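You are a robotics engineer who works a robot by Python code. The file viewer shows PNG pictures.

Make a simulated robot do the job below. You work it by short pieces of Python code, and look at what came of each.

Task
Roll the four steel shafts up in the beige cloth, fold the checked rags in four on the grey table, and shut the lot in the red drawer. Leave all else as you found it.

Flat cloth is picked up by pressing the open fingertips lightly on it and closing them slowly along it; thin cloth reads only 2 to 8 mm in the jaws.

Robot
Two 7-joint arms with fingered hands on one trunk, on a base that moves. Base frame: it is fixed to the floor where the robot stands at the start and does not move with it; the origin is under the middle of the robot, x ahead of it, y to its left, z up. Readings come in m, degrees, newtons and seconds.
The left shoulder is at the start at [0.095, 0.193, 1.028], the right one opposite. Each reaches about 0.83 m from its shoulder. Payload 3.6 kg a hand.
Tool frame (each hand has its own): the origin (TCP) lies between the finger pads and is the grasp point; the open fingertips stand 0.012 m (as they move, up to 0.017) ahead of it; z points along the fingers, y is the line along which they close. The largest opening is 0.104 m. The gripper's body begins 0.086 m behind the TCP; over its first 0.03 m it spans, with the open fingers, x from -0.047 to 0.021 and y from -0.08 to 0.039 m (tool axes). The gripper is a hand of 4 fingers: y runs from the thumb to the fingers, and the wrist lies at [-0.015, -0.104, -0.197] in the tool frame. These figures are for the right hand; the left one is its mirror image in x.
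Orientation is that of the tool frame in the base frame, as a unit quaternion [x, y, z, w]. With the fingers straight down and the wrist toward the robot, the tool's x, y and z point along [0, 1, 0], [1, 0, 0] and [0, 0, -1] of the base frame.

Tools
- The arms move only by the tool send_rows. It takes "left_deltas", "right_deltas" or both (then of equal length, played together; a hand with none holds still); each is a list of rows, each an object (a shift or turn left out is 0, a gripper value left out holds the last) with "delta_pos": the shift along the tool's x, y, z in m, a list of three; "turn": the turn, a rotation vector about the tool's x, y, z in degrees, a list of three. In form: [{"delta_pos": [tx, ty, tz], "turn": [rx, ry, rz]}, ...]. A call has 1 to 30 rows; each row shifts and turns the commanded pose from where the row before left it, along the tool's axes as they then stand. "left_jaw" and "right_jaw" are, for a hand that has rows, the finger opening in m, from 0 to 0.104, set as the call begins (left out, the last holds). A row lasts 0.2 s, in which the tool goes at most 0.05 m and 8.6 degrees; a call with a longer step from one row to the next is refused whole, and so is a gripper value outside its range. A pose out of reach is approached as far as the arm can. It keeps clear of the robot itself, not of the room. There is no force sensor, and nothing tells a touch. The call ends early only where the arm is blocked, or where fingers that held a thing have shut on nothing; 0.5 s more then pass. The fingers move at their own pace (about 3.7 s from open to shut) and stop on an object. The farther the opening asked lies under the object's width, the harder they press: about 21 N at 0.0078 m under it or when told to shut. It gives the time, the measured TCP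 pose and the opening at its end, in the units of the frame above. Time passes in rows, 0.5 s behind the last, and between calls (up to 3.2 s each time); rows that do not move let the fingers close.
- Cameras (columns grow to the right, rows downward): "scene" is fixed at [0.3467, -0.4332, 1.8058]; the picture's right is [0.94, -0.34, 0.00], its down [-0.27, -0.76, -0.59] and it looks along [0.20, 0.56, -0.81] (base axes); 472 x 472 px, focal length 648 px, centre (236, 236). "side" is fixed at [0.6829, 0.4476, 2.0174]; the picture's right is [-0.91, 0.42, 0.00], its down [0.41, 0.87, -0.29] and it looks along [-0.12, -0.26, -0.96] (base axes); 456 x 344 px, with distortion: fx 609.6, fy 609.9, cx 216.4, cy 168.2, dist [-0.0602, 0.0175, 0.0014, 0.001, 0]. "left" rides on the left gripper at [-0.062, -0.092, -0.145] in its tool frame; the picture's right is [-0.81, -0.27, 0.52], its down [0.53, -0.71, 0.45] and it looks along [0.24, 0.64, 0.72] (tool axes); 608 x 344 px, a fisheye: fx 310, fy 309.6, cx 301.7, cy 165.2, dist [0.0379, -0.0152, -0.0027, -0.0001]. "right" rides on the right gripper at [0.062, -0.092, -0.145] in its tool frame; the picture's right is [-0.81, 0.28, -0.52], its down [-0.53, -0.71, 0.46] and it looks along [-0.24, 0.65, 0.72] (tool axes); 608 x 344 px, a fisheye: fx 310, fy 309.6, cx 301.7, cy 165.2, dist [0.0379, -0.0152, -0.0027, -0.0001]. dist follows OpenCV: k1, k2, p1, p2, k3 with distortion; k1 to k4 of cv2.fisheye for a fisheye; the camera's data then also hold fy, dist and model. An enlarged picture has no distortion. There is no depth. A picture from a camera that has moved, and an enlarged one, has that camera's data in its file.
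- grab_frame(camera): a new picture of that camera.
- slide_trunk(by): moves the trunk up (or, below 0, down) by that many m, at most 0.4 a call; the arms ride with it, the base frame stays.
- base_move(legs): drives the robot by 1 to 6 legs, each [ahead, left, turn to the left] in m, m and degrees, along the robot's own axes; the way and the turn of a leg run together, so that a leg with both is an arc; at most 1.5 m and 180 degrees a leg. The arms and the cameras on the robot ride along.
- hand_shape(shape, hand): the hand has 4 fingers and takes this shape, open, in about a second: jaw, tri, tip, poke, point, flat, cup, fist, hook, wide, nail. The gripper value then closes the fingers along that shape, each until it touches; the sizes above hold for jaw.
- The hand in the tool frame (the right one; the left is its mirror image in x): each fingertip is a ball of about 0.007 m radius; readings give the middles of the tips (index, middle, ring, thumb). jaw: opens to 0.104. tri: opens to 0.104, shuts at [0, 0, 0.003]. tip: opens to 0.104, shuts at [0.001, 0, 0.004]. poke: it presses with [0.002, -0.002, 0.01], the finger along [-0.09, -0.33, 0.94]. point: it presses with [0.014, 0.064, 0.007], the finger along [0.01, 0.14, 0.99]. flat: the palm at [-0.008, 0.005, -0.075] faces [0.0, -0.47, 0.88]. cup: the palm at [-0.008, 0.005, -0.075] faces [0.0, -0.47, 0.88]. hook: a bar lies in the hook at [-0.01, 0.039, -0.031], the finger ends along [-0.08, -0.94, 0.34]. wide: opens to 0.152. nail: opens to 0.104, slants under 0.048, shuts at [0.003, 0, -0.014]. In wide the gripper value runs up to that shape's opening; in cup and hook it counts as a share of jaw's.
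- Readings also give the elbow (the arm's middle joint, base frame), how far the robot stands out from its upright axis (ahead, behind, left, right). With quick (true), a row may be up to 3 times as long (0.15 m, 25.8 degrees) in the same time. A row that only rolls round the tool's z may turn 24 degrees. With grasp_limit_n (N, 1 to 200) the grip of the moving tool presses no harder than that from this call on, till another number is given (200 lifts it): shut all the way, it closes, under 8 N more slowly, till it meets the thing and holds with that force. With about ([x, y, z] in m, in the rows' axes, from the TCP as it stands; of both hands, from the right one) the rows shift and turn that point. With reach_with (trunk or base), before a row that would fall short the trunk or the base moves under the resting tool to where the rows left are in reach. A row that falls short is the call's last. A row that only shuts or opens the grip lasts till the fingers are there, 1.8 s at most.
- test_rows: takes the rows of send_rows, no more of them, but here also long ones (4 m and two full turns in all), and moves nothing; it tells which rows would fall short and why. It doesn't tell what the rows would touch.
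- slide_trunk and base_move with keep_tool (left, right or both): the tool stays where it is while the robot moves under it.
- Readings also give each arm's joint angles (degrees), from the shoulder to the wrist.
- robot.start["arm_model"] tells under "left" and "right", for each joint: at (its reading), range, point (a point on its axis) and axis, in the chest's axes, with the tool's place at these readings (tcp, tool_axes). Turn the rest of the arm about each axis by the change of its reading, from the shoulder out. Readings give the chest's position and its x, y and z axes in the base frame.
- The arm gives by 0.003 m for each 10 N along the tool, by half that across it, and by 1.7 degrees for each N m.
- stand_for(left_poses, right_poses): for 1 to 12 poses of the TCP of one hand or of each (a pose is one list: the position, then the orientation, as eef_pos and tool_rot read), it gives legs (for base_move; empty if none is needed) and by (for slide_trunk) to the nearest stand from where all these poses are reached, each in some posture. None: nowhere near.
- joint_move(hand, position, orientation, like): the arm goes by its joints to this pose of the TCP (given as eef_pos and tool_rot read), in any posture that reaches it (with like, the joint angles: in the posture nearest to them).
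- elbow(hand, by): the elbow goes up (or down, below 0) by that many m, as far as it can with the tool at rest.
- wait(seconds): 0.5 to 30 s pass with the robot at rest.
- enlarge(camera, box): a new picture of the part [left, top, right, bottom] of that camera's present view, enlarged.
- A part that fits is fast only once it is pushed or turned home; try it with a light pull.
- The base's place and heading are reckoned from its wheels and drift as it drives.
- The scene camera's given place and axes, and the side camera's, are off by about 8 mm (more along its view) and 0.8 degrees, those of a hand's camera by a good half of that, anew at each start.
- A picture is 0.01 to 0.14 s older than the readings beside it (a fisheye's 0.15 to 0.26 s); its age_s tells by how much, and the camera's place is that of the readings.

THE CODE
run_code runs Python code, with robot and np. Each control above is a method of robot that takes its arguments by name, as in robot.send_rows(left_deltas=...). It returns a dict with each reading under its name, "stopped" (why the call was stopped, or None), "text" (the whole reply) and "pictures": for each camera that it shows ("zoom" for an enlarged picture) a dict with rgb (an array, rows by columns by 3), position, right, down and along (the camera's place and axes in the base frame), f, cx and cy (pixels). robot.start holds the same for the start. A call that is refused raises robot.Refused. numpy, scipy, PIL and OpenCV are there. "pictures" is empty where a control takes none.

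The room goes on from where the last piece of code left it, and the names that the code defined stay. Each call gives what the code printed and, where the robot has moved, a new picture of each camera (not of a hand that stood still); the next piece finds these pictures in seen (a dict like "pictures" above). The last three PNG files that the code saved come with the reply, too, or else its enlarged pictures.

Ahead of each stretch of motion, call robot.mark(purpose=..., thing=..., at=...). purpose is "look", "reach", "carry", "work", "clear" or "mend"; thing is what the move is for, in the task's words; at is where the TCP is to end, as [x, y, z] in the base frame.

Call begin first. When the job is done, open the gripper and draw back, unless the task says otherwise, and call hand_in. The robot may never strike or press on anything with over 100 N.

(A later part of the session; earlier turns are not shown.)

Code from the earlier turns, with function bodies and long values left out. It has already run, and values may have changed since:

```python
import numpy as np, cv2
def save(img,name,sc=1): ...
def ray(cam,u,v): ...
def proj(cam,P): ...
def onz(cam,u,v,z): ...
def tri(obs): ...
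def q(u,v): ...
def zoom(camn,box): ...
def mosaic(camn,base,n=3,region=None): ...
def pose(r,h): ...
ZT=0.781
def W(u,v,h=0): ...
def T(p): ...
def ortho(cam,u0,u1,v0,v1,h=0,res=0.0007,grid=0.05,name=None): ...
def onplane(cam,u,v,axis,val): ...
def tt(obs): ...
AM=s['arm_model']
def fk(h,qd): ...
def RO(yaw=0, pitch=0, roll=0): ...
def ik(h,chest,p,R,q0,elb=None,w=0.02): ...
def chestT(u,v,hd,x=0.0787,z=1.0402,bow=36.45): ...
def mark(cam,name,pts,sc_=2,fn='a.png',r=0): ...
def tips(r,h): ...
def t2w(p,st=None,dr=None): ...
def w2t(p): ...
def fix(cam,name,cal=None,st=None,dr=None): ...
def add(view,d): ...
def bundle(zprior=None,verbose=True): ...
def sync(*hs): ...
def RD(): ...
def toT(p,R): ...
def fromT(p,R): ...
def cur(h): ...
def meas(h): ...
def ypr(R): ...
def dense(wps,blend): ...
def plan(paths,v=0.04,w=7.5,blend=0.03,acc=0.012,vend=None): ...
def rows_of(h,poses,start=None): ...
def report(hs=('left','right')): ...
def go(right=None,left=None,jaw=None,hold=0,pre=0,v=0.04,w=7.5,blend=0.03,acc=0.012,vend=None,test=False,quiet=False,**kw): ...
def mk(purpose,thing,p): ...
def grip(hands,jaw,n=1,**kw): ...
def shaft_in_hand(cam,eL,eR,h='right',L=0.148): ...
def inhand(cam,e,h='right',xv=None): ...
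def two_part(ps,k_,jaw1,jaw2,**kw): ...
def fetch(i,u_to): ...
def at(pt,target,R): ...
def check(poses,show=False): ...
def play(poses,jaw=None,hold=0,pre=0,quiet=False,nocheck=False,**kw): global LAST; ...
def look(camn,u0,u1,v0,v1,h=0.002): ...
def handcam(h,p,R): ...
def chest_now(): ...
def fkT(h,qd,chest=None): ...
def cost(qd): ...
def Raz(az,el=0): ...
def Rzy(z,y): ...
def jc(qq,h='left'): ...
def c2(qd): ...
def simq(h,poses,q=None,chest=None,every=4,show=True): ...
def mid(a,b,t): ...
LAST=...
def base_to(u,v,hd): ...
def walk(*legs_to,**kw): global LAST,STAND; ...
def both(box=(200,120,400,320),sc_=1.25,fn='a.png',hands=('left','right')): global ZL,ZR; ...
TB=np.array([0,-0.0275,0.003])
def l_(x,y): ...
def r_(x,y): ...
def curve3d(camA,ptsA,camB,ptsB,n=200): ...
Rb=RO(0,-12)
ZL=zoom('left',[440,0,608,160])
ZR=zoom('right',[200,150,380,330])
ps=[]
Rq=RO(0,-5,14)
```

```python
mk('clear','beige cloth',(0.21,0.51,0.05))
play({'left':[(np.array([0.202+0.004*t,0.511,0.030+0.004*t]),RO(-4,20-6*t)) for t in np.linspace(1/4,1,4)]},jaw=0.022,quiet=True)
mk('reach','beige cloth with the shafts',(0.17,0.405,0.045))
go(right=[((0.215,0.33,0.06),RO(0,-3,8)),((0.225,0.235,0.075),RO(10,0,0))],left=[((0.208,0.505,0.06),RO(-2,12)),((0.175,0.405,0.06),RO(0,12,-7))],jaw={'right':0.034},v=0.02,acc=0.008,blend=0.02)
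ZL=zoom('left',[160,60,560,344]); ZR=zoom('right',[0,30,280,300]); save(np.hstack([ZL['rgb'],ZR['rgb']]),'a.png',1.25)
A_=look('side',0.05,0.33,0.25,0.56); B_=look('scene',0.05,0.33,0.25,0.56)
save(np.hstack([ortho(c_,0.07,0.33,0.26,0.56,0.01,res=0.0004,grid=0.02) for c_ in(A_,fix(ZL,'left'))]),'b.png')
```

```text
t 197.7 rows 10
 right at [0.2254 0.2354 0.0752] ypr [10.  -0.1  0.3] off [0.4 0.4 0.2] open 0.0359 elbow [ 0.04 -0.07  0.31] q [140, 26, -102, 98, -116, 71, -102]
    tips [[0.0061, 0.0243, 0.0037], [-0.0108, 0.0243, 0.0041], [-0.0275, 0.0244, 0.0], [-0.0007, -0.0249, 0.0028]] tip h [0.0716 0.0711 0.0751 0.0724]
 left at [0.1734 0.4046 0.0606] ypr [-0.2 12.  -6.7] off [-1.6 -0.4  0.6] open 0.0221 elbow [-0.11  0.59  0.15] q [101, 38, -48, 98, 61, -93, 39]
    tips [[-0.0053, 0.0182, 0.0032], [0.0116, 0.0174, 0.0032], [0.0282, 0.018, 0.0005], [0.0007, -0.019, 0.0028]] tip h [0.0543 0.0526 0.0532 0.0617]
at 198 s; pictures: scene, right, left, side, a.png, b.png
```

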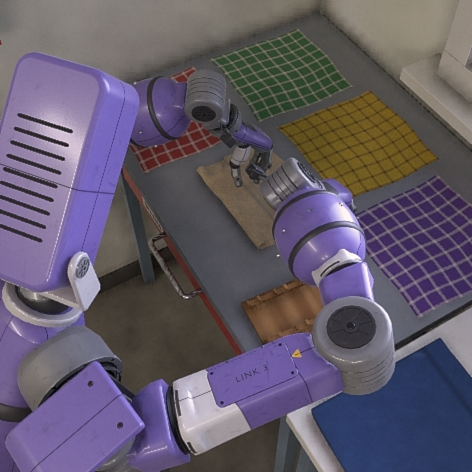

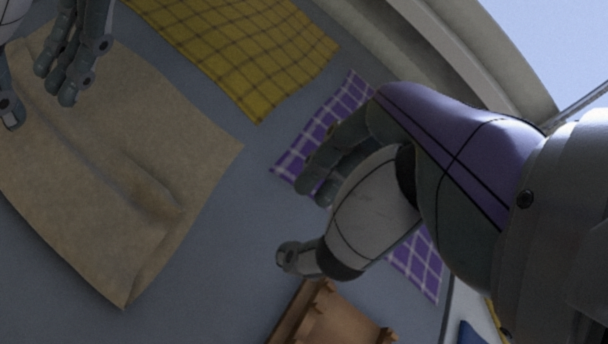

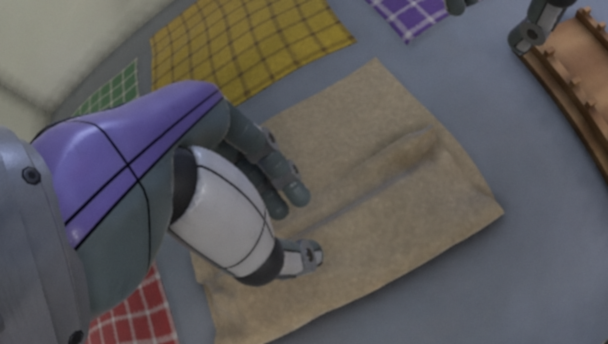

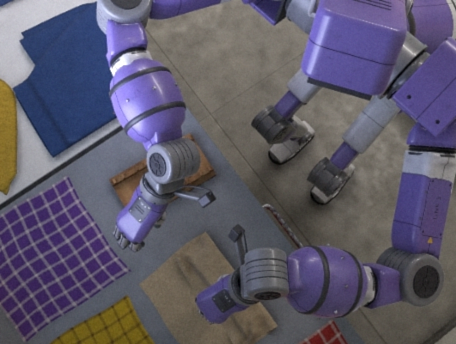

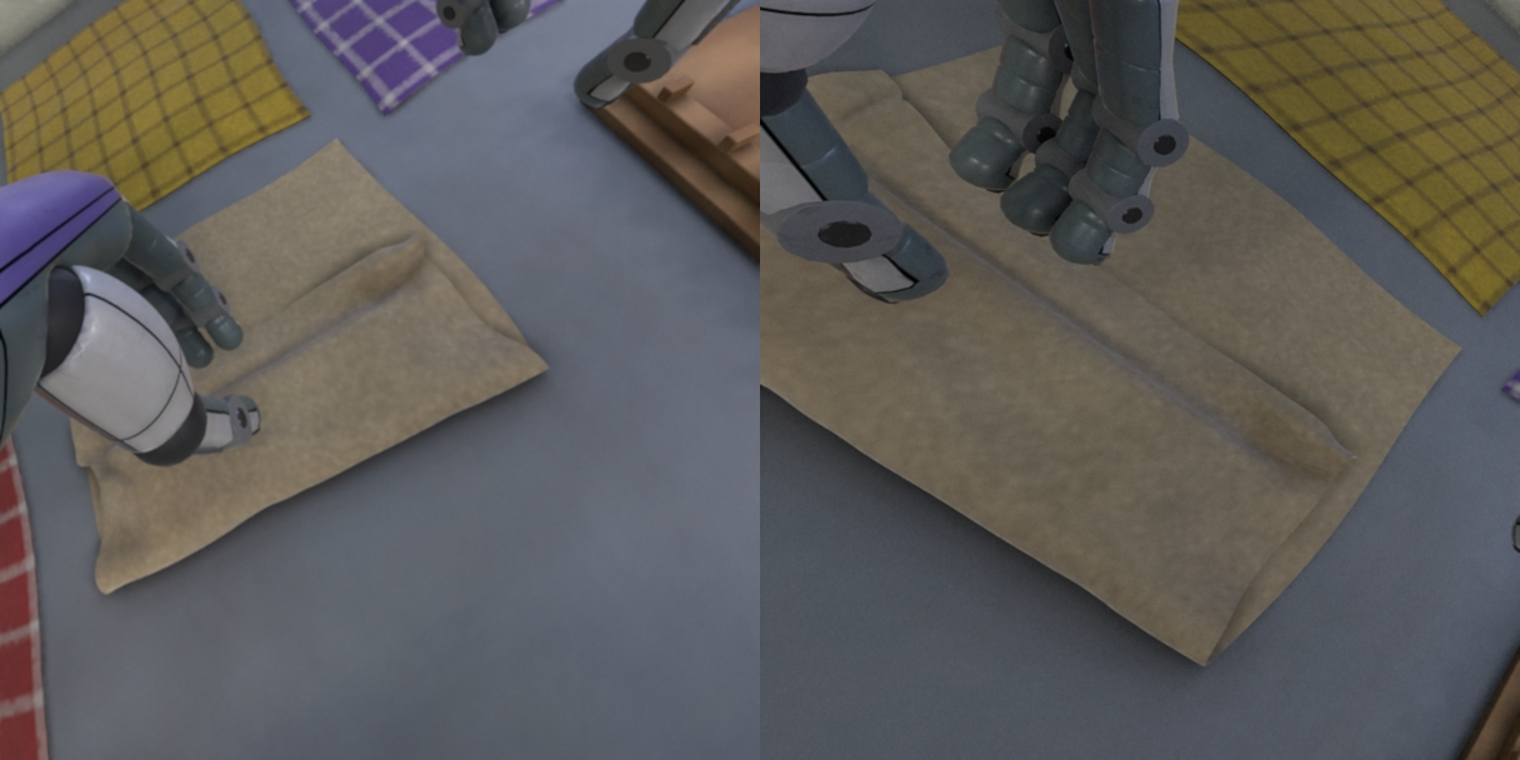

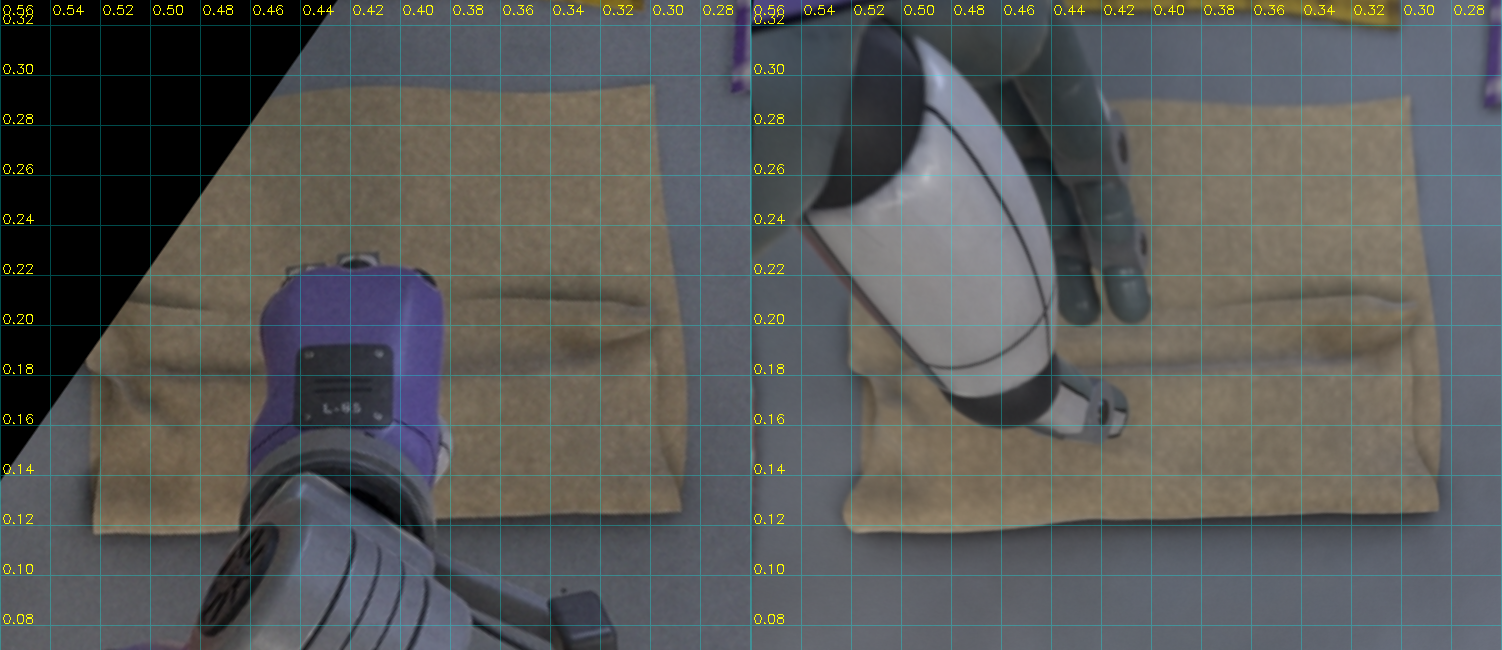

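```python
mk('work','beige cloth with the shafts',(0.11,0.402,0.027))
FL=np.array([0.011,0.018,0.003]); Rq=RO(0,12,-7)
go(left=[at(FL,(0.172,0.412,0.036),Rq),at(FL,(0.170,0.412,0.0205),Rq)],v=0.01,acc=0.005,vend=0.002,blend=0.008)
go(left=[at(FL,(0.125,0.412,0.0205),Rq)],v=0.007,acc=0.004)
ZL=zoom('left',[160,60,560,344]); ZR=zoom('right',[0,60,260,344]); save(np.hstack([ZL['rgb'],ZR['rgb']]),'a.png',1.25)
A_=look('side',0.05,0.33,0.25,0.56)
save(np.hstack([ortho(c_,0.07,0.33,0.26,0.56,0.01,res=0.0004,grid=0.02) for c_ in(A_,fix(ZL,'left'))]),'b.png')
```

```text
t 199.6 rows 8
 left at [0.1524 0.4016 0.029 ] ypr [-0.2 11.9 -6.8] off [-0.9  0.2  0.5] open 0.0221 elbow [-0.13  0.6   0.13] q [95, 41, -48, 104, 59, -91, 41]
    tips [[-0.0053, 0.0182, 0.0032], [0.0116, 0.0174, 0.0032], [0.0282, 0.018, 0.0005], [0.0007, -0.019, 0.0028]] tip h [0.0227 0.021  0.0216 0.0301]
t 201.9 rows 8
 left at [0.1076 0.4013 0.0293] ypr [-0.2 11.9 -6.8] off [-0.7 -0.2  0.8] open 0.0224 elbow [-0.15  0.61  0.13] q [91, 47, -46, 115, 60, -92, 46]
    tips [[-0.0053, 0.0182, 0.0032], [0.0116, 0.0174, 0.0032], [0.0282, 0.018, 0.0005], [0.0007, -0.019, 0.0028]] tip h [0.023  0.0213 0.0219 0.0304]
at 202 s; pictures: scene, left, side, a.png, b.png
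```

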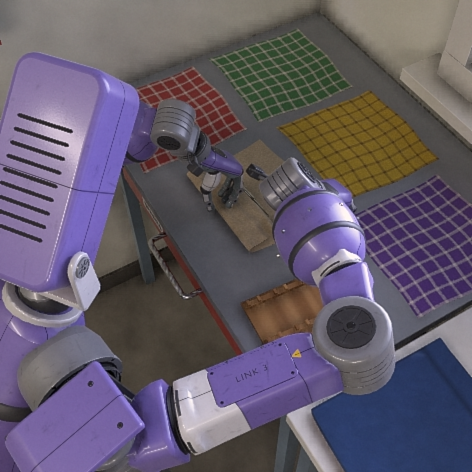

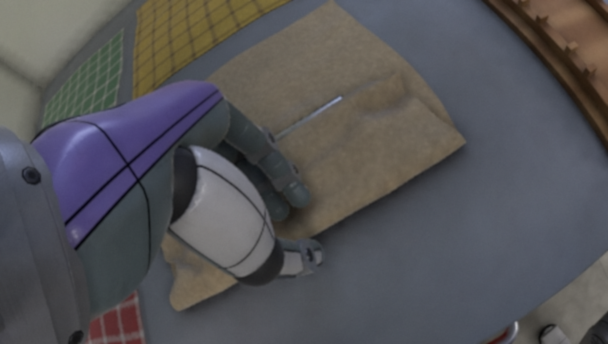

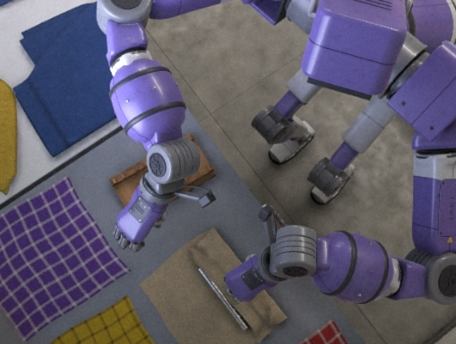

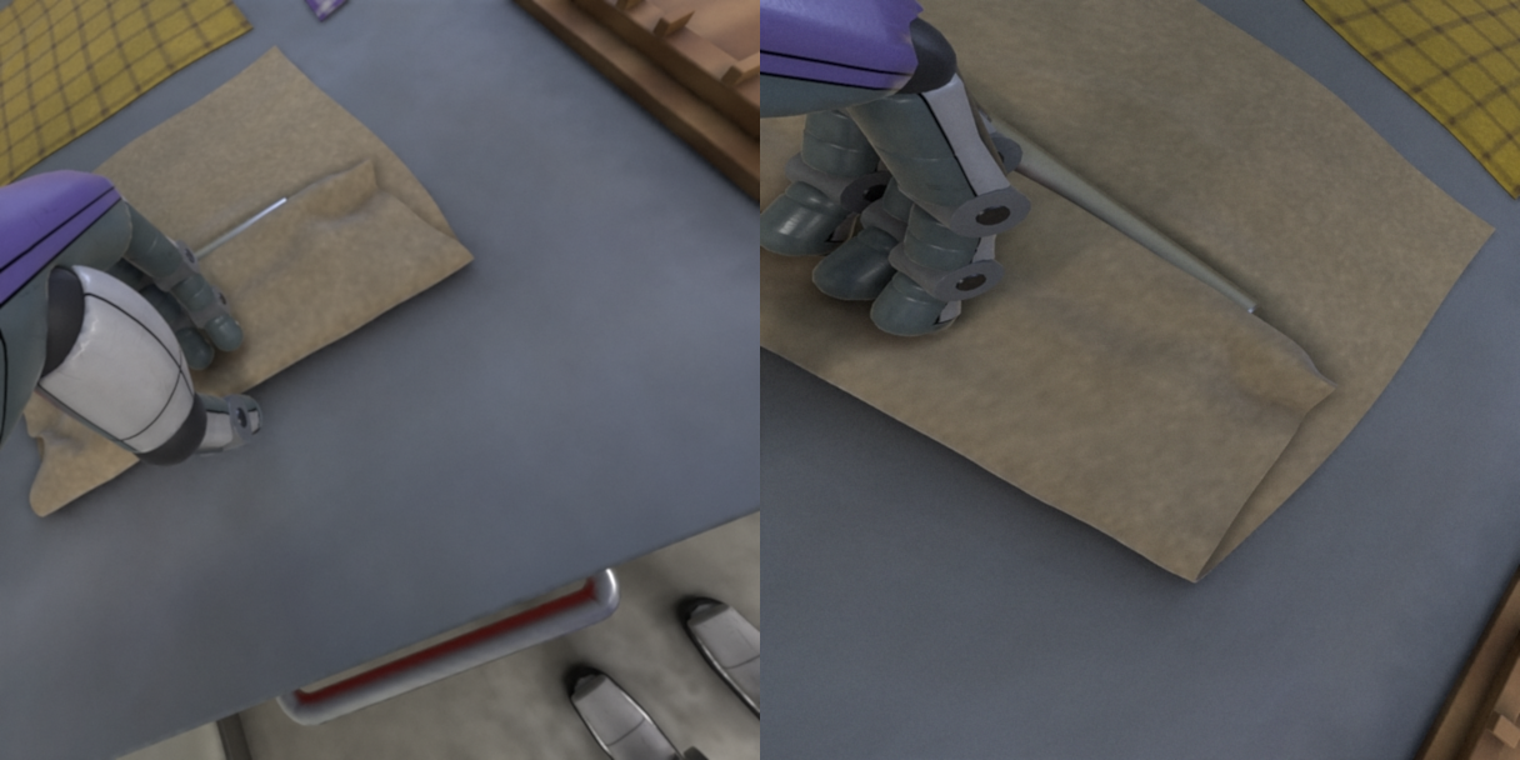

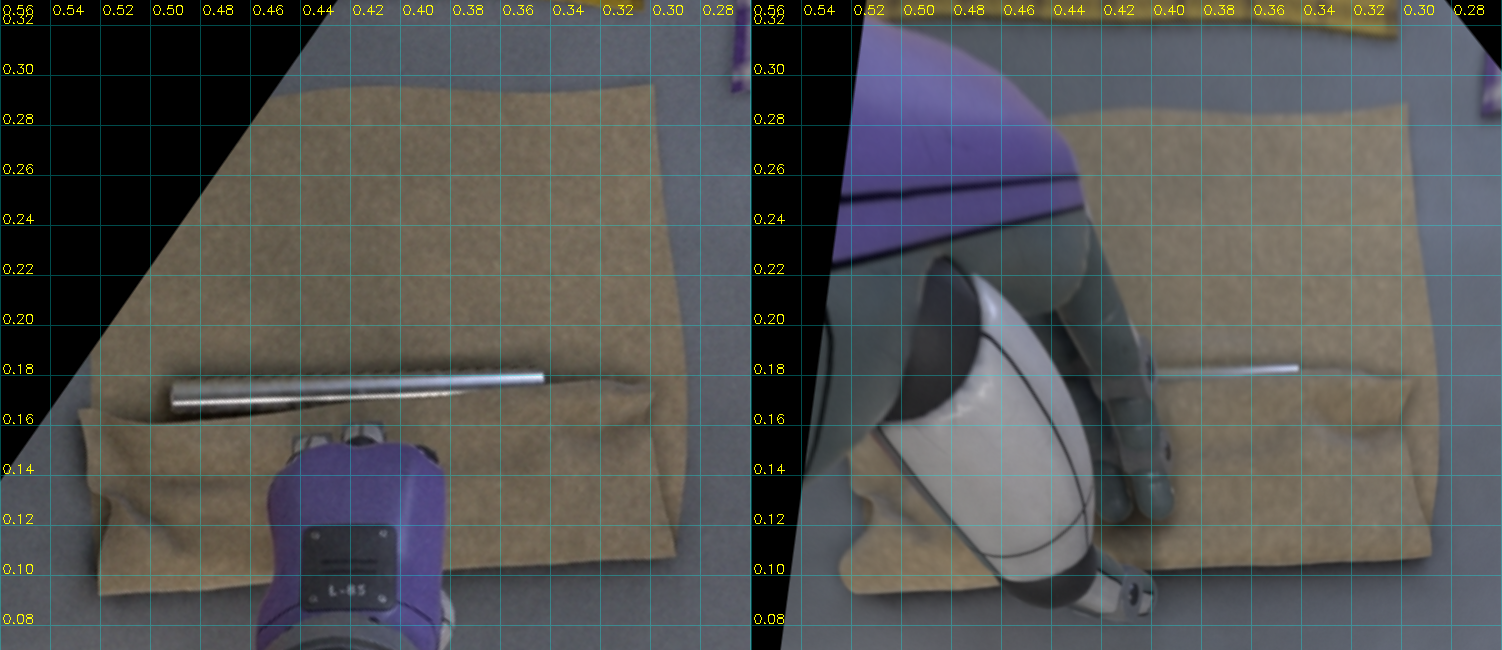

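```python
import inspect
report()
```

```text
 left at [0.1076 0.4013 0.0293] ypr [-0.2 11.9 -6.8] off [-0.7 -0.2  0.8] open 0.0224 elbow [-0.15  0.61  0.13] q [91, 47, -46, 115, 60, -92, 46]
    tips [[-0.0053, 0.0182, 0.0032], [0.0116, 0.0174, 0.0032], [0.0282, 0.018, 0.0005], [0.0007, -0.019, 0.0028]] tip h [0.023  0.0213 0.0219 0.0304]
 right at [0.2255 0.2354 0.0752] ypr [10.  -0.1  0.3] off [0.5 0.4 0.2] open 0.0359 elbow [ 0.04 -0.07  0.31] q [139, 26, -102, 98, -116, 71, -102]
    tips [[0.0061, 0.0243, 0.0037], [-0.0108, 0.0243, 0.0041], [-0.0275, 0.0244, 0.0], [-0.0007, -0.0249, 0.0028]] tip h [0.0716 0.0711 0.0751 0.0724]
at 202 s; pictures: none, as the robot has not moved
```

```python
a=look('scene',0.0,0.36,0.22,0.60); save(a['rgb'],'a.png',1.5); CS=a
b=look('side',0.0,0.36,0.22,0.60); save(b['rgb'],'b.png',1.5); CD=b
print(a['rgb'].shape,b['rgb'].shape)
L_=robot.grab_frame(camera='left')['pictures']['left']; R_=robot.grab_frame(camera='right')['pictures']['right']
save(np.vstack([L_['rgb'],R_['rgb']]),'c.png',1.6)
```

```text
(472, 472, 3) (347, 456, 3)
at 202 s; pictures: a.png, b.png, c.png
```

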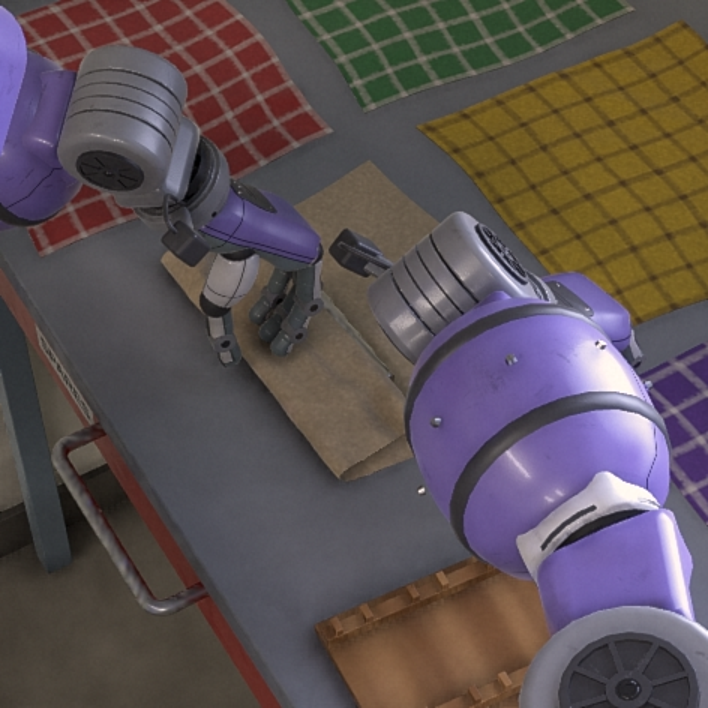

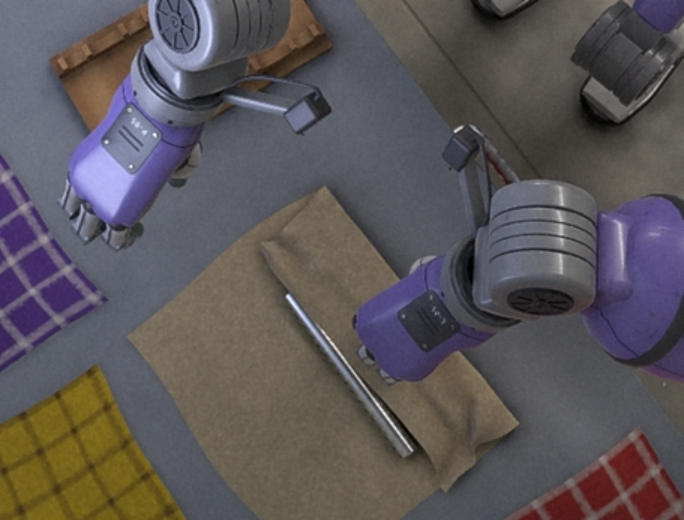

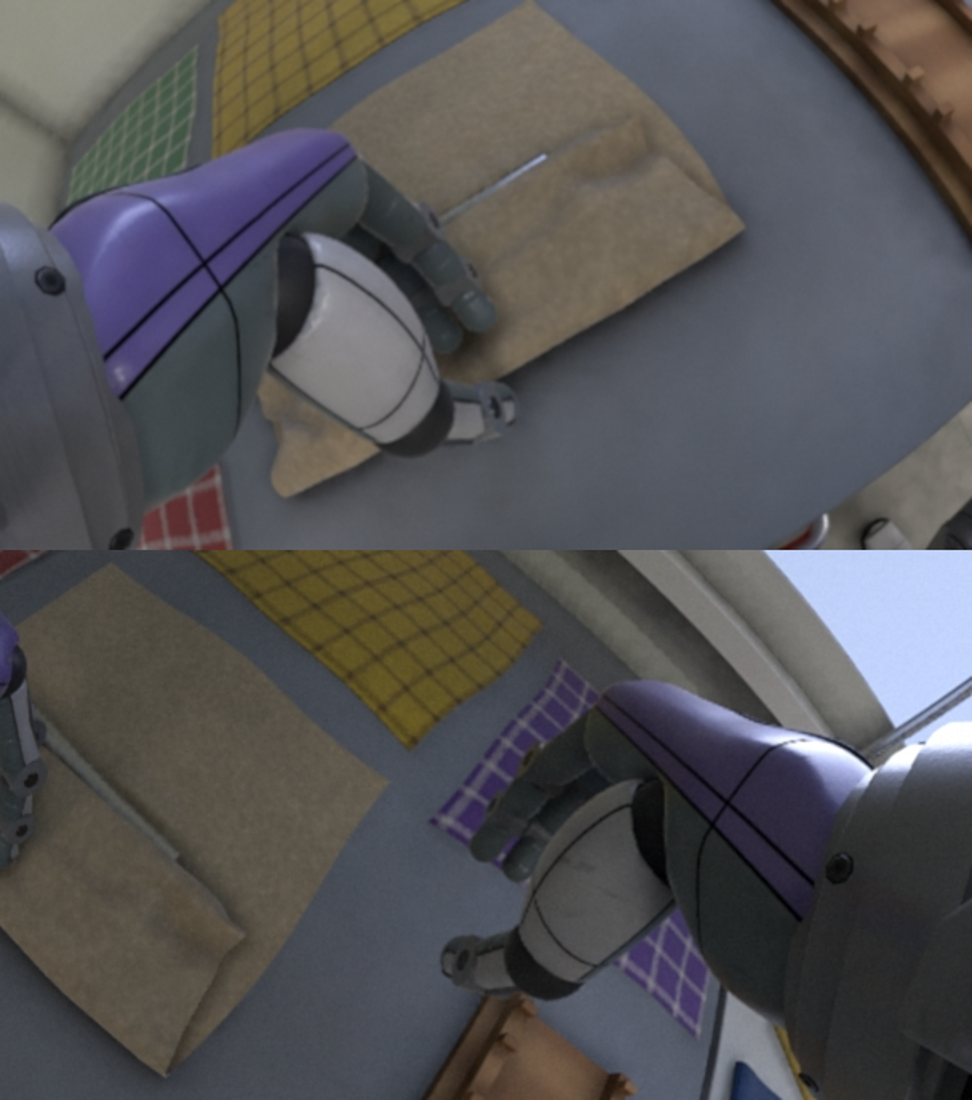

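```python
CL=fix(L_,'left'); CR=fix(R_,'right')
print('FL scene',T(onz(CS,370/1.5,162/1.5,ZT+0.002)))
print('FR side',T(onz(CD,128/1.5,336/1.5,ZT+0.002)),'right',T(onz(CR,388/1.6,(783-550)/1.6,ZT+0.002)),'left',T(onz(CL,530/1.6,1/1.6,ZT+0.002)))
print('FL right',T(onz(CR,112/1.6,(563-550)/1.6,ZT+0.002)))
print('shaft',T(onz(CD,289/1.5,296/1.5,ZT+0.009)),T(onz(CD,409/1.5,452/1.5,ZT+0.009)))
o1=ortho(CD,0.04,0.36,0.24,0.60,0.004,0.0006); o2=ortho(CS,0.04,0.36,0.24,0.60,0.004,0.0006)
save(np.hstack([o1,o2]),'a.png')
```

```text
FL scene [0.2785 0.5356 0.002 ]
FR side [0.2959 0.2973 0.002 ] right [0.2975 0.2958 0.002 ] left [0.2974 0.2966 0.002 ]
FL right [0.2818 0.534  0.002 ]
shaft [0.1785 0.3439 0.009 ] [0.1711 0.4898 0.009 ]
at 202 s; pictures: a.png
```

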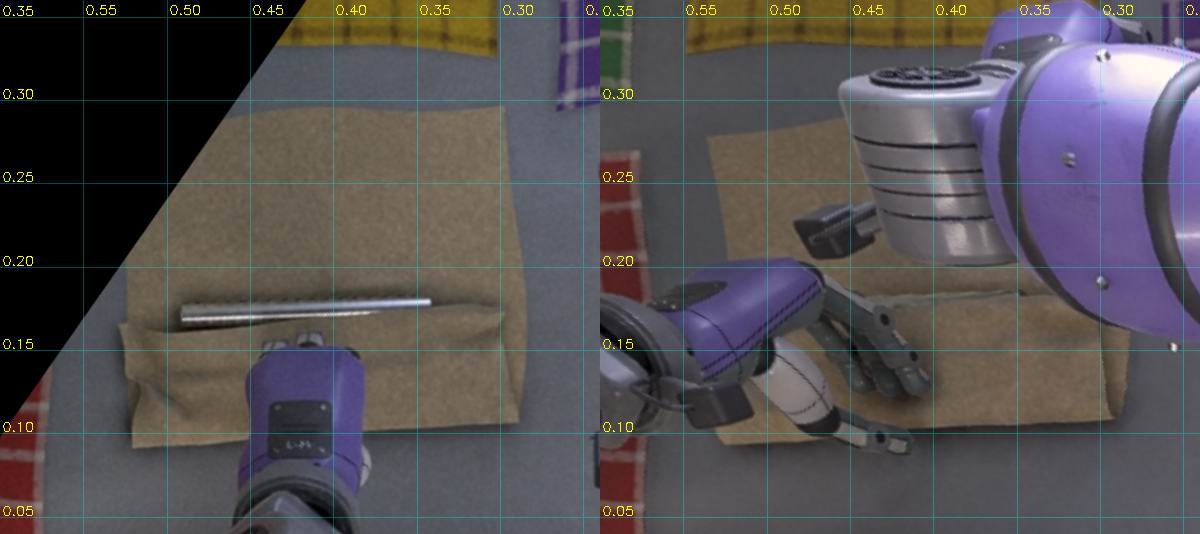

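```python
Rr=RO(3,0.3,0); Rl=RO(6,0.3,0)
PR=np.array([0.268,0.327,0.0085]); PL=np.array([0.255,0.505,0.0085])
wr=[((0.25,0.275,0.07),RO(7,0,0)),(PR+[0,0,0.03],Rr)]
wl=[((0.112,0.405,0.05),RO(0,10,-6)),((0.19,0.49,0.06),RO(4,3,-2)),(PL+[0,0,0.03],Rl)]
ps=plan({'right':wr,'left':wl}); print(len(ps['left']),check(ps))
ol=simq('left',ps['left']); orr=simq('right',ps['right'])
back_l=[(np.array([u,0.497,h]),RO(5,0,0)) for u,h in [(0.25,0.04),(0.22,0.07),(0.18,0.08),(0.14,0.07),(0.10,0.05),(0.07,0.035),(0.05,0.02)]]
back_r=[(np.array([u+0.012,0.319,h]),RO(3,0,0)) for u,h in [(0.25,0.04),(0.22,0.07),(0.18,0.08),(0.14,0.07),(0.10,0.05),(0.07,0.035),(0.05,0.02)]]
_=simq('left',back_l,q=ol[-1][0],every=1); _=simq('right',back_r,q=orr[-1][0],every=1)
print(AM['left']['range'],AM['right']['range'])
```

```text
Traceback (most recent call last):
  File "code96", line 5, in <module>
    ps=plan({'right':wr,'left':wl}); print(len(ps['left']),check(ps))
  File "code15", line 34, in plan
    ds=np.max([np.maximum(np.linalg.norm(np.diff(p,axis=0),axis=1),np.degrees((R[:-1].inv()*R[1:]).magnitude())*v/w) for p,R in D.values()],axis=0)+1e-9
       ~~~~~~^^^^^^^^^^^^^^^^^^^^^^^^^^^^^^^^^^^^^^^^^^^^^^^^^^^^^^^^^^^^^^^^^^^^^^^^^^^^^^^^^^^^^^^^^^^^^^^^^^^^^^^^^^^^^^^^^^^^^^^^^^^^^^^^^^^^^^
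ValueError: setting an array element with a sequence. The requested array has an inhomogeneous shape after 1 dimensions. The detected shape was (2,) + inhomogeneous part.
at 202 s; pictures: none, as the robot has not moved
```

```python
wr=[((0.232,0.245,0.075),RO(9,0,0)),((0.255,0.285,0.066),RO(6,0,0)),(PR+[0,0,0.03],Rr)]
ps=plan({'right':wr,'left':wl}); print(len(ps['left']),check(ps))
ol=simq('left',ps['left']); orr=simq('right',ps['right'])
back_l=[(np.array([u,0.497,h]),RO(5,0,0)) for u,h in [(0.25,0.04),(0.22,0.07),(0.18,0.08),(0.14,0.07),(0.10,0.05),(0.07,0.035),(0.05,0.02)]]
back_r=[(np.array([u+0.012,0.319,h]),RO(3,0,0)) for u,h in [(0.25,0.04),(0.22,0.07),(0.18,0.08),(0.14,0.07),(0.10,0.05),(0.07,0.035),(0.05,0.02)]]
_=simq('left',back_l,q=ol[-1][0],every=1); _=simq('right',back_r,q=orr[-1][0],every=1)
print(AM['left']['range'],AM['right']['range'])
```

```text
9 True
left 0 [ 95.  49. -51. 115.  63. -89.  48.] tcp [0.11 0.4  0.03] elbow [-0.16  0.62  0.15] wrist [0.05 0.44 0.24] err 0.0
left 4 [106.  52. -59. 101.  62. -79.  39.] tcp [0.18 0.48 0.06] elbow [-0.16  0.63  0.19] wrist [0.09 0.5  0.26] err 0.0001
left 8 [107.  43. -60.  83.  55. -72.  32.] tcp [0.26 0.5  0.04] elbow [-0.12  0.6   0.18] wrist [0.15 0.51 0.24] err 0.0001
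right 0 [ 136.   26.  -98.   97. -118.   74. -104.] tcp [0.23 0.24 0.07] elbow [ 0.04 -0.07  0.29] wrist [0.13 0.21 0.27] err 0.0
right 4 [ 132.   16.  -94.   84. -120.   76. -105.] tcp [0.25 0.28 0.07] elbow [ 0.05 -0.02  0.27] wrist [0.15 0.25 0.26] err 0.0001
right 8 [ 129.    5.  -97.   69. -121.   74. -104.] tcp [0.27 0.33 0.04] elbow [0.05 0.04 0.26] wrist [0.17 0.31 0.24] err 0.0001
left 0 [106.  44. -60.  85.  54. -72.  32.] tcp [0.25 0.5  0.04] elbow [-0.12  0.6   0.18] wrist [0.14 0.5  0.24] err 0.0001
left 1 [107.  48. -59.  94.  57. -77.  35.] tcp [0.22 0.5  0.07] elbow [-0.14  0.62  0.19] wrist [0.11 0.5  0.27] err 0.0001
left 2 [107.  55. -58. 104.  59. -79.  39.] tcp [0.18 0.5  0.08] elbow [-0.17  0.64  0.19] wrist [0.07 0.5  0.28] err 0.0001
left 3 [104.  62. -58. 114.  59. -78.  44.] tcp [0.14 0.5  0.07] elbow [-0.2   0.66  0.19] wrist [0.03 0.5  0.27] err 0.0
left 4 [ 99.  69. -58. 123.  58. -75.  48.] tcp [0.1  0.5  0.05] elbow [-0.24  0.67  0.2 ] wrist [-0.01  0.5   0.25] err 0.0
left 5 [ 95.  74. -57. 129.  56. -72.  51.] tcp [0.07 0.5  0.04] elbow [-0.26  0.68  0.2 ] wrist [-0.04  0.5   0.23] err 0.0
left 6 [ 90.  77. -57. 133.  54. -69.  53.] tcp [0.05 0.5  0.02] elbow [-0.28  0.68  0.21] wrist [-0.06  0.5   0.22] err 0.0
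right 0 [ 130.    7.  -97.   73. -121.   75. -102.] tcp [0.26 0.32 0.04] elbow [0.05 0.03 0.26] wrist [0.16 0.3  0.24] err 0.0001
right 1 [ 133.    9.  -96.   81. -119.   80.  -98.] tcp [0.23 0.32 0.07] elbow [0.05 0.02 0.28] wrist [0.13 0.3  0.27] err 0.0001
right 2 [ 135.   11.  -95.   91. -118.   84.  -91.] tcp [0.19 0.32 0.08] elbow [0.05 0.01 0.29] wrist [0.09 0.3  0.28] err 0.0
right 3 [ 136.   11.  -96.   99. -119.   87.  -84.] tcp [0.15 0.32 0.07] elbow [0.05 0.01 0.29] wrist [0.05 0.3  0.27] err 0.0
right 4 [ 135.   10.  -98.  106. -120.   90.  -76.] tcp [0.11 0.32 0.05] elbow [0.05 0.02 0.29] wrist [0.01 0.3  0.25] err 0.0
right 5 [ 135.    8. -100.  111. -120.   91.  -69.] tcp [0.08 0.32 0.04] elbow [0.05 0.02 0.29] wrist [-0.02  0.3   0.23] err 0.0
right 6 [ 134.    7. -102.  114. -121.   92.  -65.] tcp [0.06 0.32 0.02] elbow [0.05 0.03 0.28] wrist [-0.04  0.3   0.22] err 0.0
[[-66.0, 170.0], [-23.0, 147.0], [-147.0, 147.0], [2.0, 144.0], [-164.0, 164.0], [-115.0, 115.0], [-172.0, 172.0]] [[-66.0, 170.0], [-23.0, 147.0], [-147.0, 147.0], [2.0, 144.0], [-164.0, 164.0], [-115.0, 115.0], [-172.0, 172.0]]
at 202 s; pictures: scene, side
```

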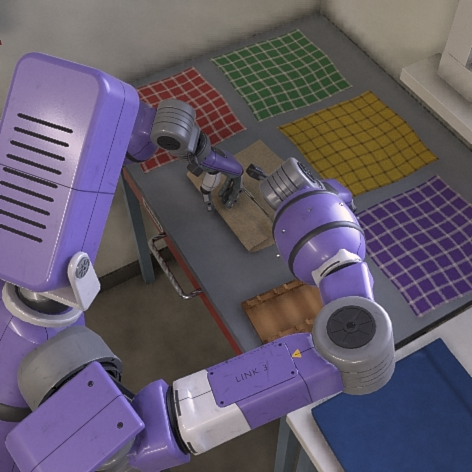

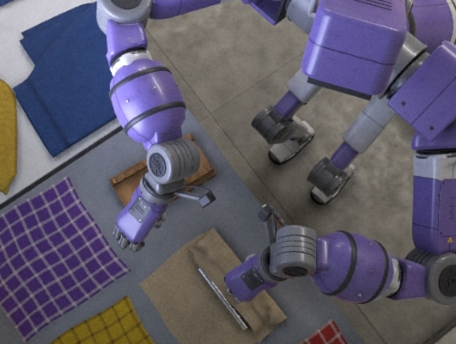

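```python
mk('reach','far edge of the beige cloth',PL)
wl[-1]=(PL+[0,0,0.016],Rl); wr[-1]=(PR+[0,0,0.016],Rr)
go(right=wr,left=wl,jaw=0.033)
both(box=(200,120,400,320))
b=look('side',0.0,0.36,0.22,0.60); save(b['rgb'],'b.png',1.5); CD=b
```

```text
t 204.3 rows 9
 right at [0.2683 0.3272 0.0251] ypr [ 3.3  0.7 -0.1] off [0.3 0.2 0.6] open 0.0322 elbow [0.05 0.05 0.27] q [132, 4, -103, 68, -116, 69, -102]
    tips [[0.0062, 0.0231, 0.0043], [-0.0108, 0.0243, 0.0041], [-0.0275, 0.0244, 0.0], [0.0001, -0.0244, 0.003]] tip h [0.0205 0.0207 0.0249 0.0224]
 left at [0.2538 0.5046 0.0256] ypr [ 5.6  0.4 -0. ] off [-1.2 -0.4  1.1] open 0.0335 elbow [-0.11  0.59  0.14] q [98, 40, -48, 83, 48, -76, 27]
    tips [[-0.0057, 0.0229, 0.0035], [0.0105, 0.0239, 0.0041], [0.0275, 0.0241, 0.0004], [-0.0005, -0.0252, 0.0033]] tip h [0.0219 0.0213 0.025  0.0225]
at 204 s; pictures: scene, right, left, side, a.png, b.png
```

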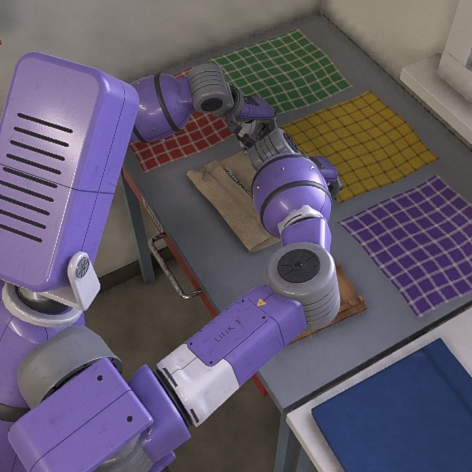

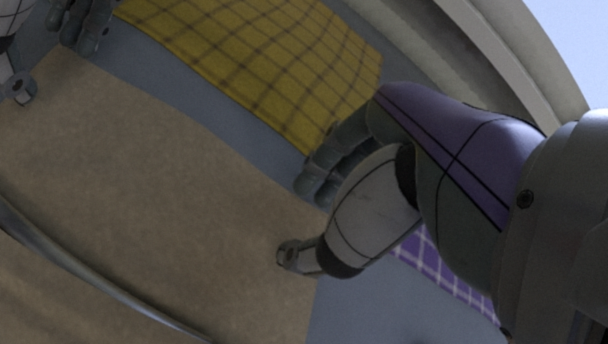

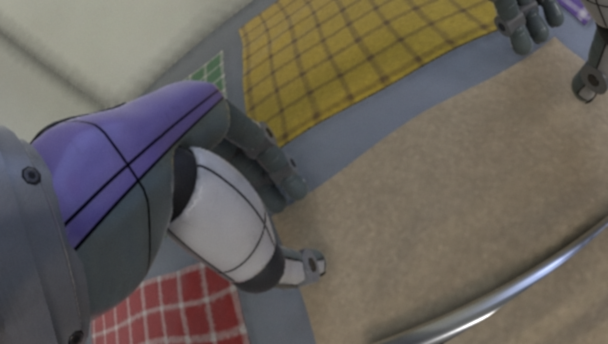

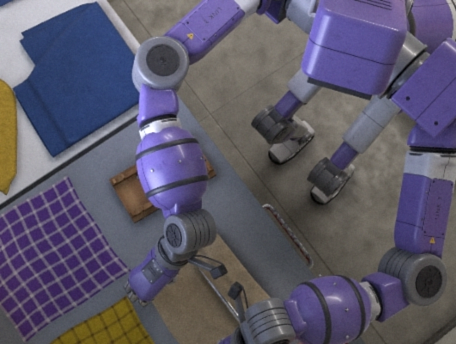

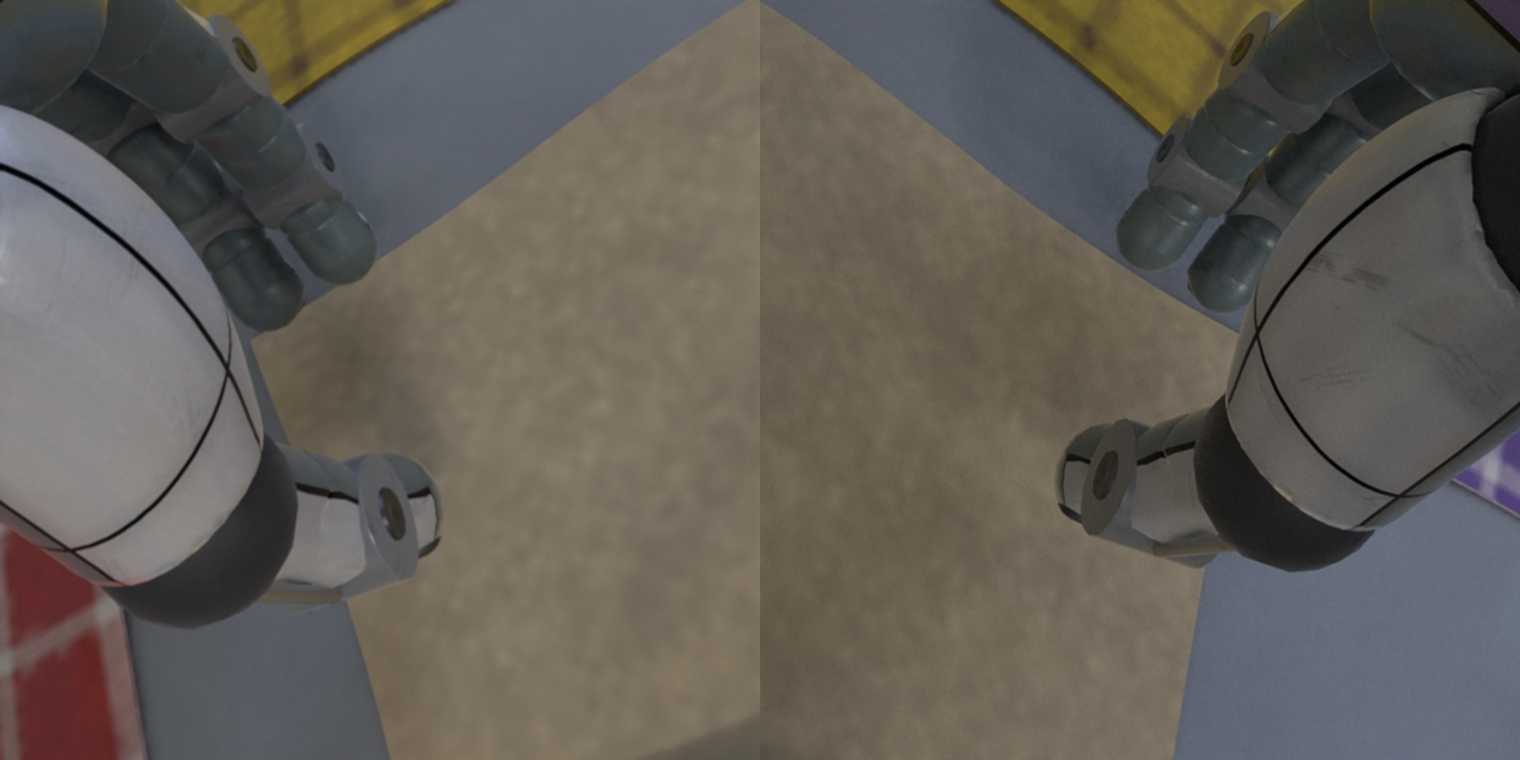

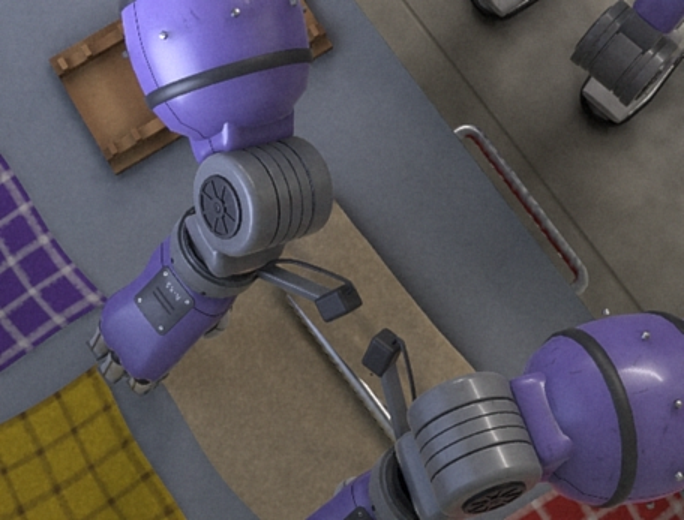

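```python
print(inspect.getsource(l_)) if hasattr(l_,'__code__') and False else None
CL=fix(ZL,'left'); CR=fix(ZR,'right')
def lz(x,y,h=0.0015): return T(onz(CL,x/1.25,y/1.25,ZT+h))
def rz(x,y,h=0.0015): return T(onz(CR,(x-760)/1.25,y/1.25,ZT+h))
print('left edge',lz(252,340),lz(380,260),lz(520,165),lz(348,602))
print('right edge',rz(1238,332),rz(1125,270),rz(950,148),rz(1204,572))
for h in('left','right'):
    p,R=meas(h); print(h,np.round(p+R.apply(np.array(LAST[h+'_fingertips'])),4))
```

```text
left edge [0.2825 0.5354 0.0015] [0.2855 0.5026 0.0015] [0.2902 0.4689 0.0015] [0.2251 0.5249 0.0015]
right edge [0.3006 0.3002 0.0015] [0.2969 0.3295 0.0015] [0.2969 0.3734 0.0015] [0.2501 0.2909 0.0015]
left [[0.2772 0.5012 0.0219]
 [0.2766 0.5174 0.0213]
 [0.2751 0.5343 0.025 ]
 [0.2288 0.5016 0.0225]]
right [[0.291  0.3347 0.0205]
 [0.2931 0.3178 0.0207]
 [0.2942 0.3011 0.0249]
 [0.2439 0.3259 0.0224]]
at 204 s; pictures: none, as the robot has not moved
```

```python
PL=PL+[0.002,0,0]
go(right=[(PR,Rr)],left=[(PL,Rl)],v=0.01,acc=0.006)
grip(['right','left'],0.0,n=1,grasp_limit_n=20)
print(LAST['text'][:600])
both(box=(200,120,400,320))
```

```text
t 205.6 rows 4
 right at [0.2684 0.3275 0.0114] ypr [3.3 0.1 0.1] off [0.4 0.5 2.9] open 0.033 elbow [0.05 0.05 0.26] q [130, 4, -104, 68, -118, 68, -101]
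    tips [[0.0062, 0.0231, 0.0043], [-0.0108, 0.0243, 0.0041], [-0.0275, 0.0244, 0.0], [0.0001, -0.0244, 0.003]] tip h [0.0071 0.0073 0.0113 0.0084]
 left at [0.2563 0.5044 0.012 ] ypr [ 5.6 -0.1 -0.1] off [-0.7 -0.6  3.5] open 0.0335 elbow [-0.11  0.59  0.14] q [97, 39, -48, 82, 47, -74, 27]
    tips [[-0.0067, 0.0229, 0.0047], [0.0108, 0.0225, 0.0034], [0.0275, 0.0241, 0.0004], [-0.0005, -0.0252, 0.0033]] tip h [0.0073 0.0086 0.0116 0.0087]
t 207.9 rows 1
 right at [0.267  0.3283 0.0119] ypr [3.3 0.4 0.1] off [-1.   1.3  3.4] open 0.0 elbow [0.05 0.05 0.26] q [130, 4, -104, 68, -118, 68, -101]
    tips [[0.0058, 0.0033, 0.0038], [-0.0096, 0.0035, 0.0038], [-0.0277, 0.0001, -0.0002], [0.0003, -0.0076, 0.0036]] tip h [0.0081 0.0081 0.012  0.0084]
 left at [0.2563 0.5041 0.0129] ypr [ 5.6  0.1 -0.1] off [-0.7 -0.9  4.4] open 0.0 elbow [-0.11  0.59  0.14] q [97, 39, -48, 82, 47, -74, 27]
    tips [[-0.0059, 0.002, 0.0038], [0.0104, 0.0003, 0.004], [0.0275, -0.0001, 0.0008], [0.0011, -0.0038, 0.0039]] tip h [0.0091 0.0089 0.0121 0.009 ]
time: 207.9
left_eef_pos: [0.7032, 0.461, 0.7939]
left_tool_rot: [0.605, 0.797, -0.001, 0.0]
left_opening: 0.0
left_shape: jaw
left_fingertips: [[-0.0059, 0.002, 0.0038], [0.0104, 0.0003, 0.004], [0.0275, -0.0001, 0.0008], [0.0011, -0.0038, 0.0039]]
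left_joint angles: [97.1, 39.1, -48.2, 81.9, 47.1, -73.9, 26.8]
left_elbow: [0.321, 0.478, 0.919]
right_eef_pos: [0.7442, 0.2897, 0.7929]
right_tool_rot: [0.62, 0.784, -0.002, -0.003]
right_opening: 0.0
right_shape: jaw
right_fingertips: [[0.0058, 0.0033, 0.0038], [-0.0096, 0.0035, 0.0038], [-0.0277, 0.0001, -0.0002], [0.0003, -0.0076, 0.0036]]
rig
at 209 s; pictures: scene, right, left, side, a.png
```

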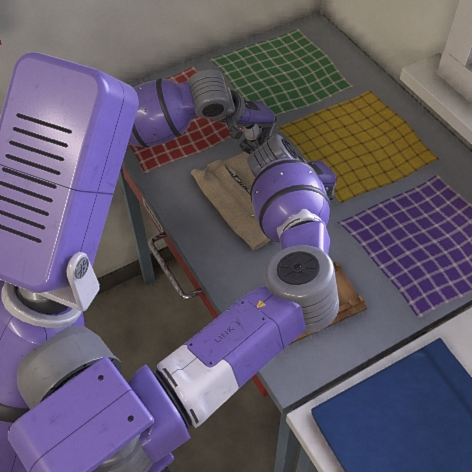

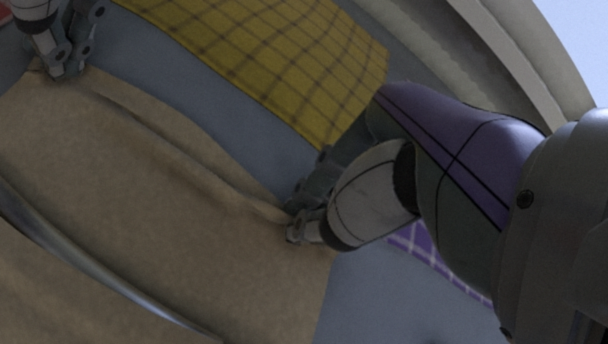

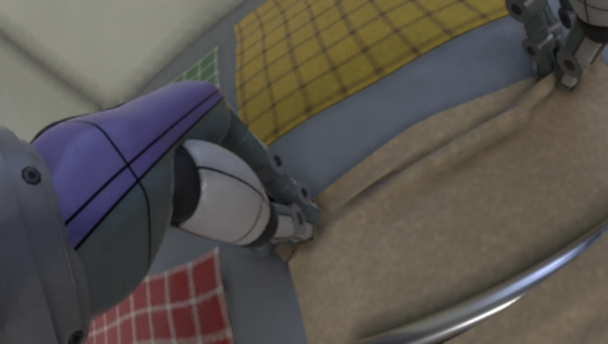

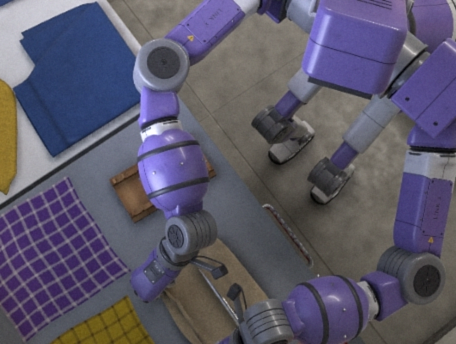

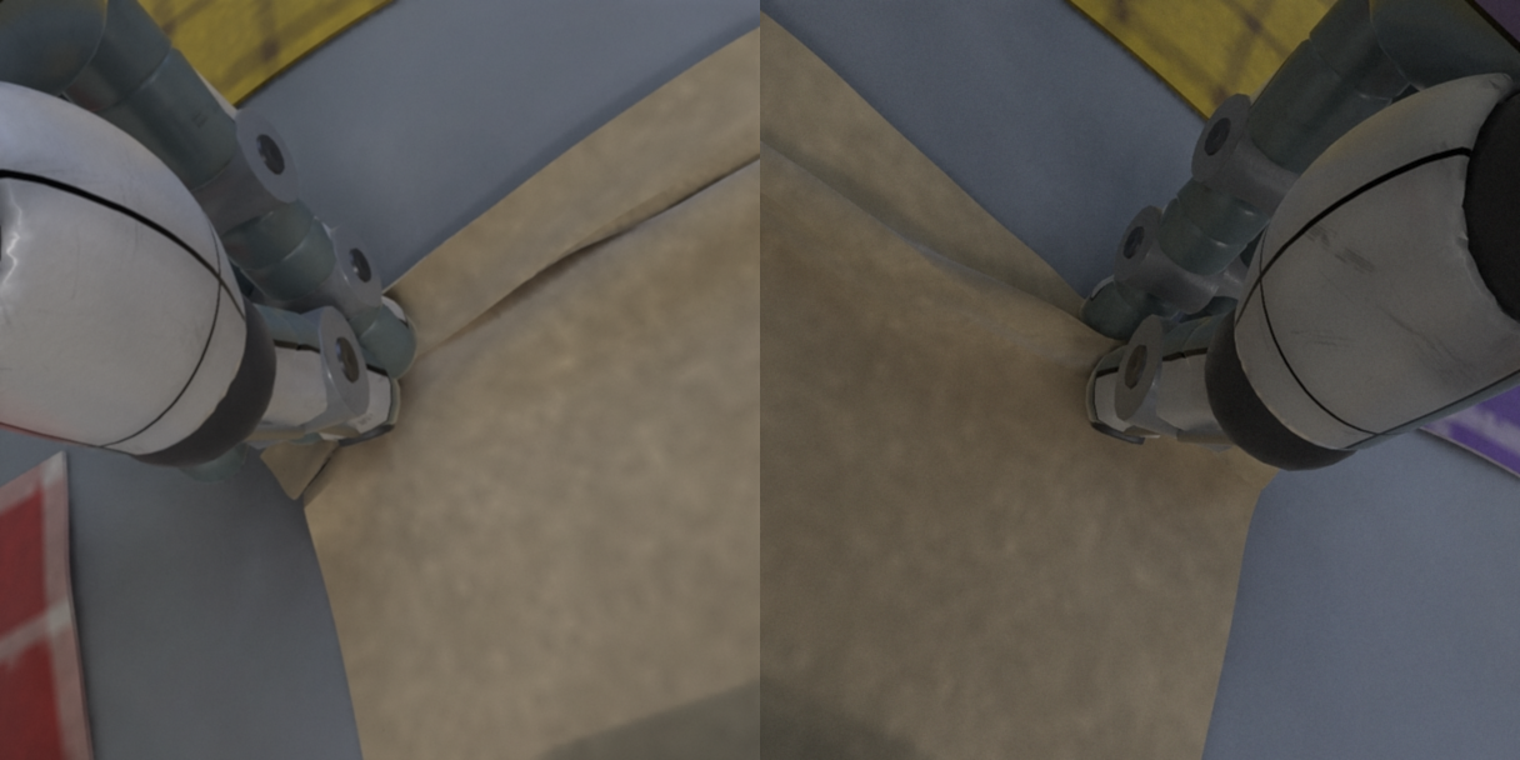

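```python
mk('work','beige cloth',PL+[-0.003,0,0.022])
go(right=[(PR+[-0.003,0,0.022],Rr)],left=[(PL+[-0.003,0,0.022],Rl)],v=0.01,acc=0.006)
both(box=(200,120,400,320))
```

```text
t 210.6 rows 4
 right at [0.2654 0.3277 0.0312] ypr [ 3.3  0.4 -0. ] off [0.4 0.7 0.7] open 0.0 elbow [0.05 0.04 0.27] q [132, 5, -103, 70, -117, 70, -101]
    tips [[0.0058, 0.0033, 0.0038], [-0.0096, 0.0035, 0.0038], [-0.0277, 0.0001, -0.0002], [0.0003, -0.0076, 0.0036]] tip h [0.0274 0.0274 0.0314 0.0277]
 left at [0.2536 0.5042 0.0313] ypr [ 6.1  0.2 -0.1] off [-0.4 -0.8  0.8] open 0.0 elbow [-0.11  0.59  0.15] q [99, 40, -48, 83, 48, -77, 28]
    tips [[-0.0065, 0.0036, 0.0041], [0.0088, -0.0007, 0.0039], [0.0275, -0.0001, 0.0008], [-0.0006, -0.0018, 0.0029]] tip h [0.0272 0.0274 0.0304 0.0284]
at 211 s; pictures: scene, right, left, side, a.png
```

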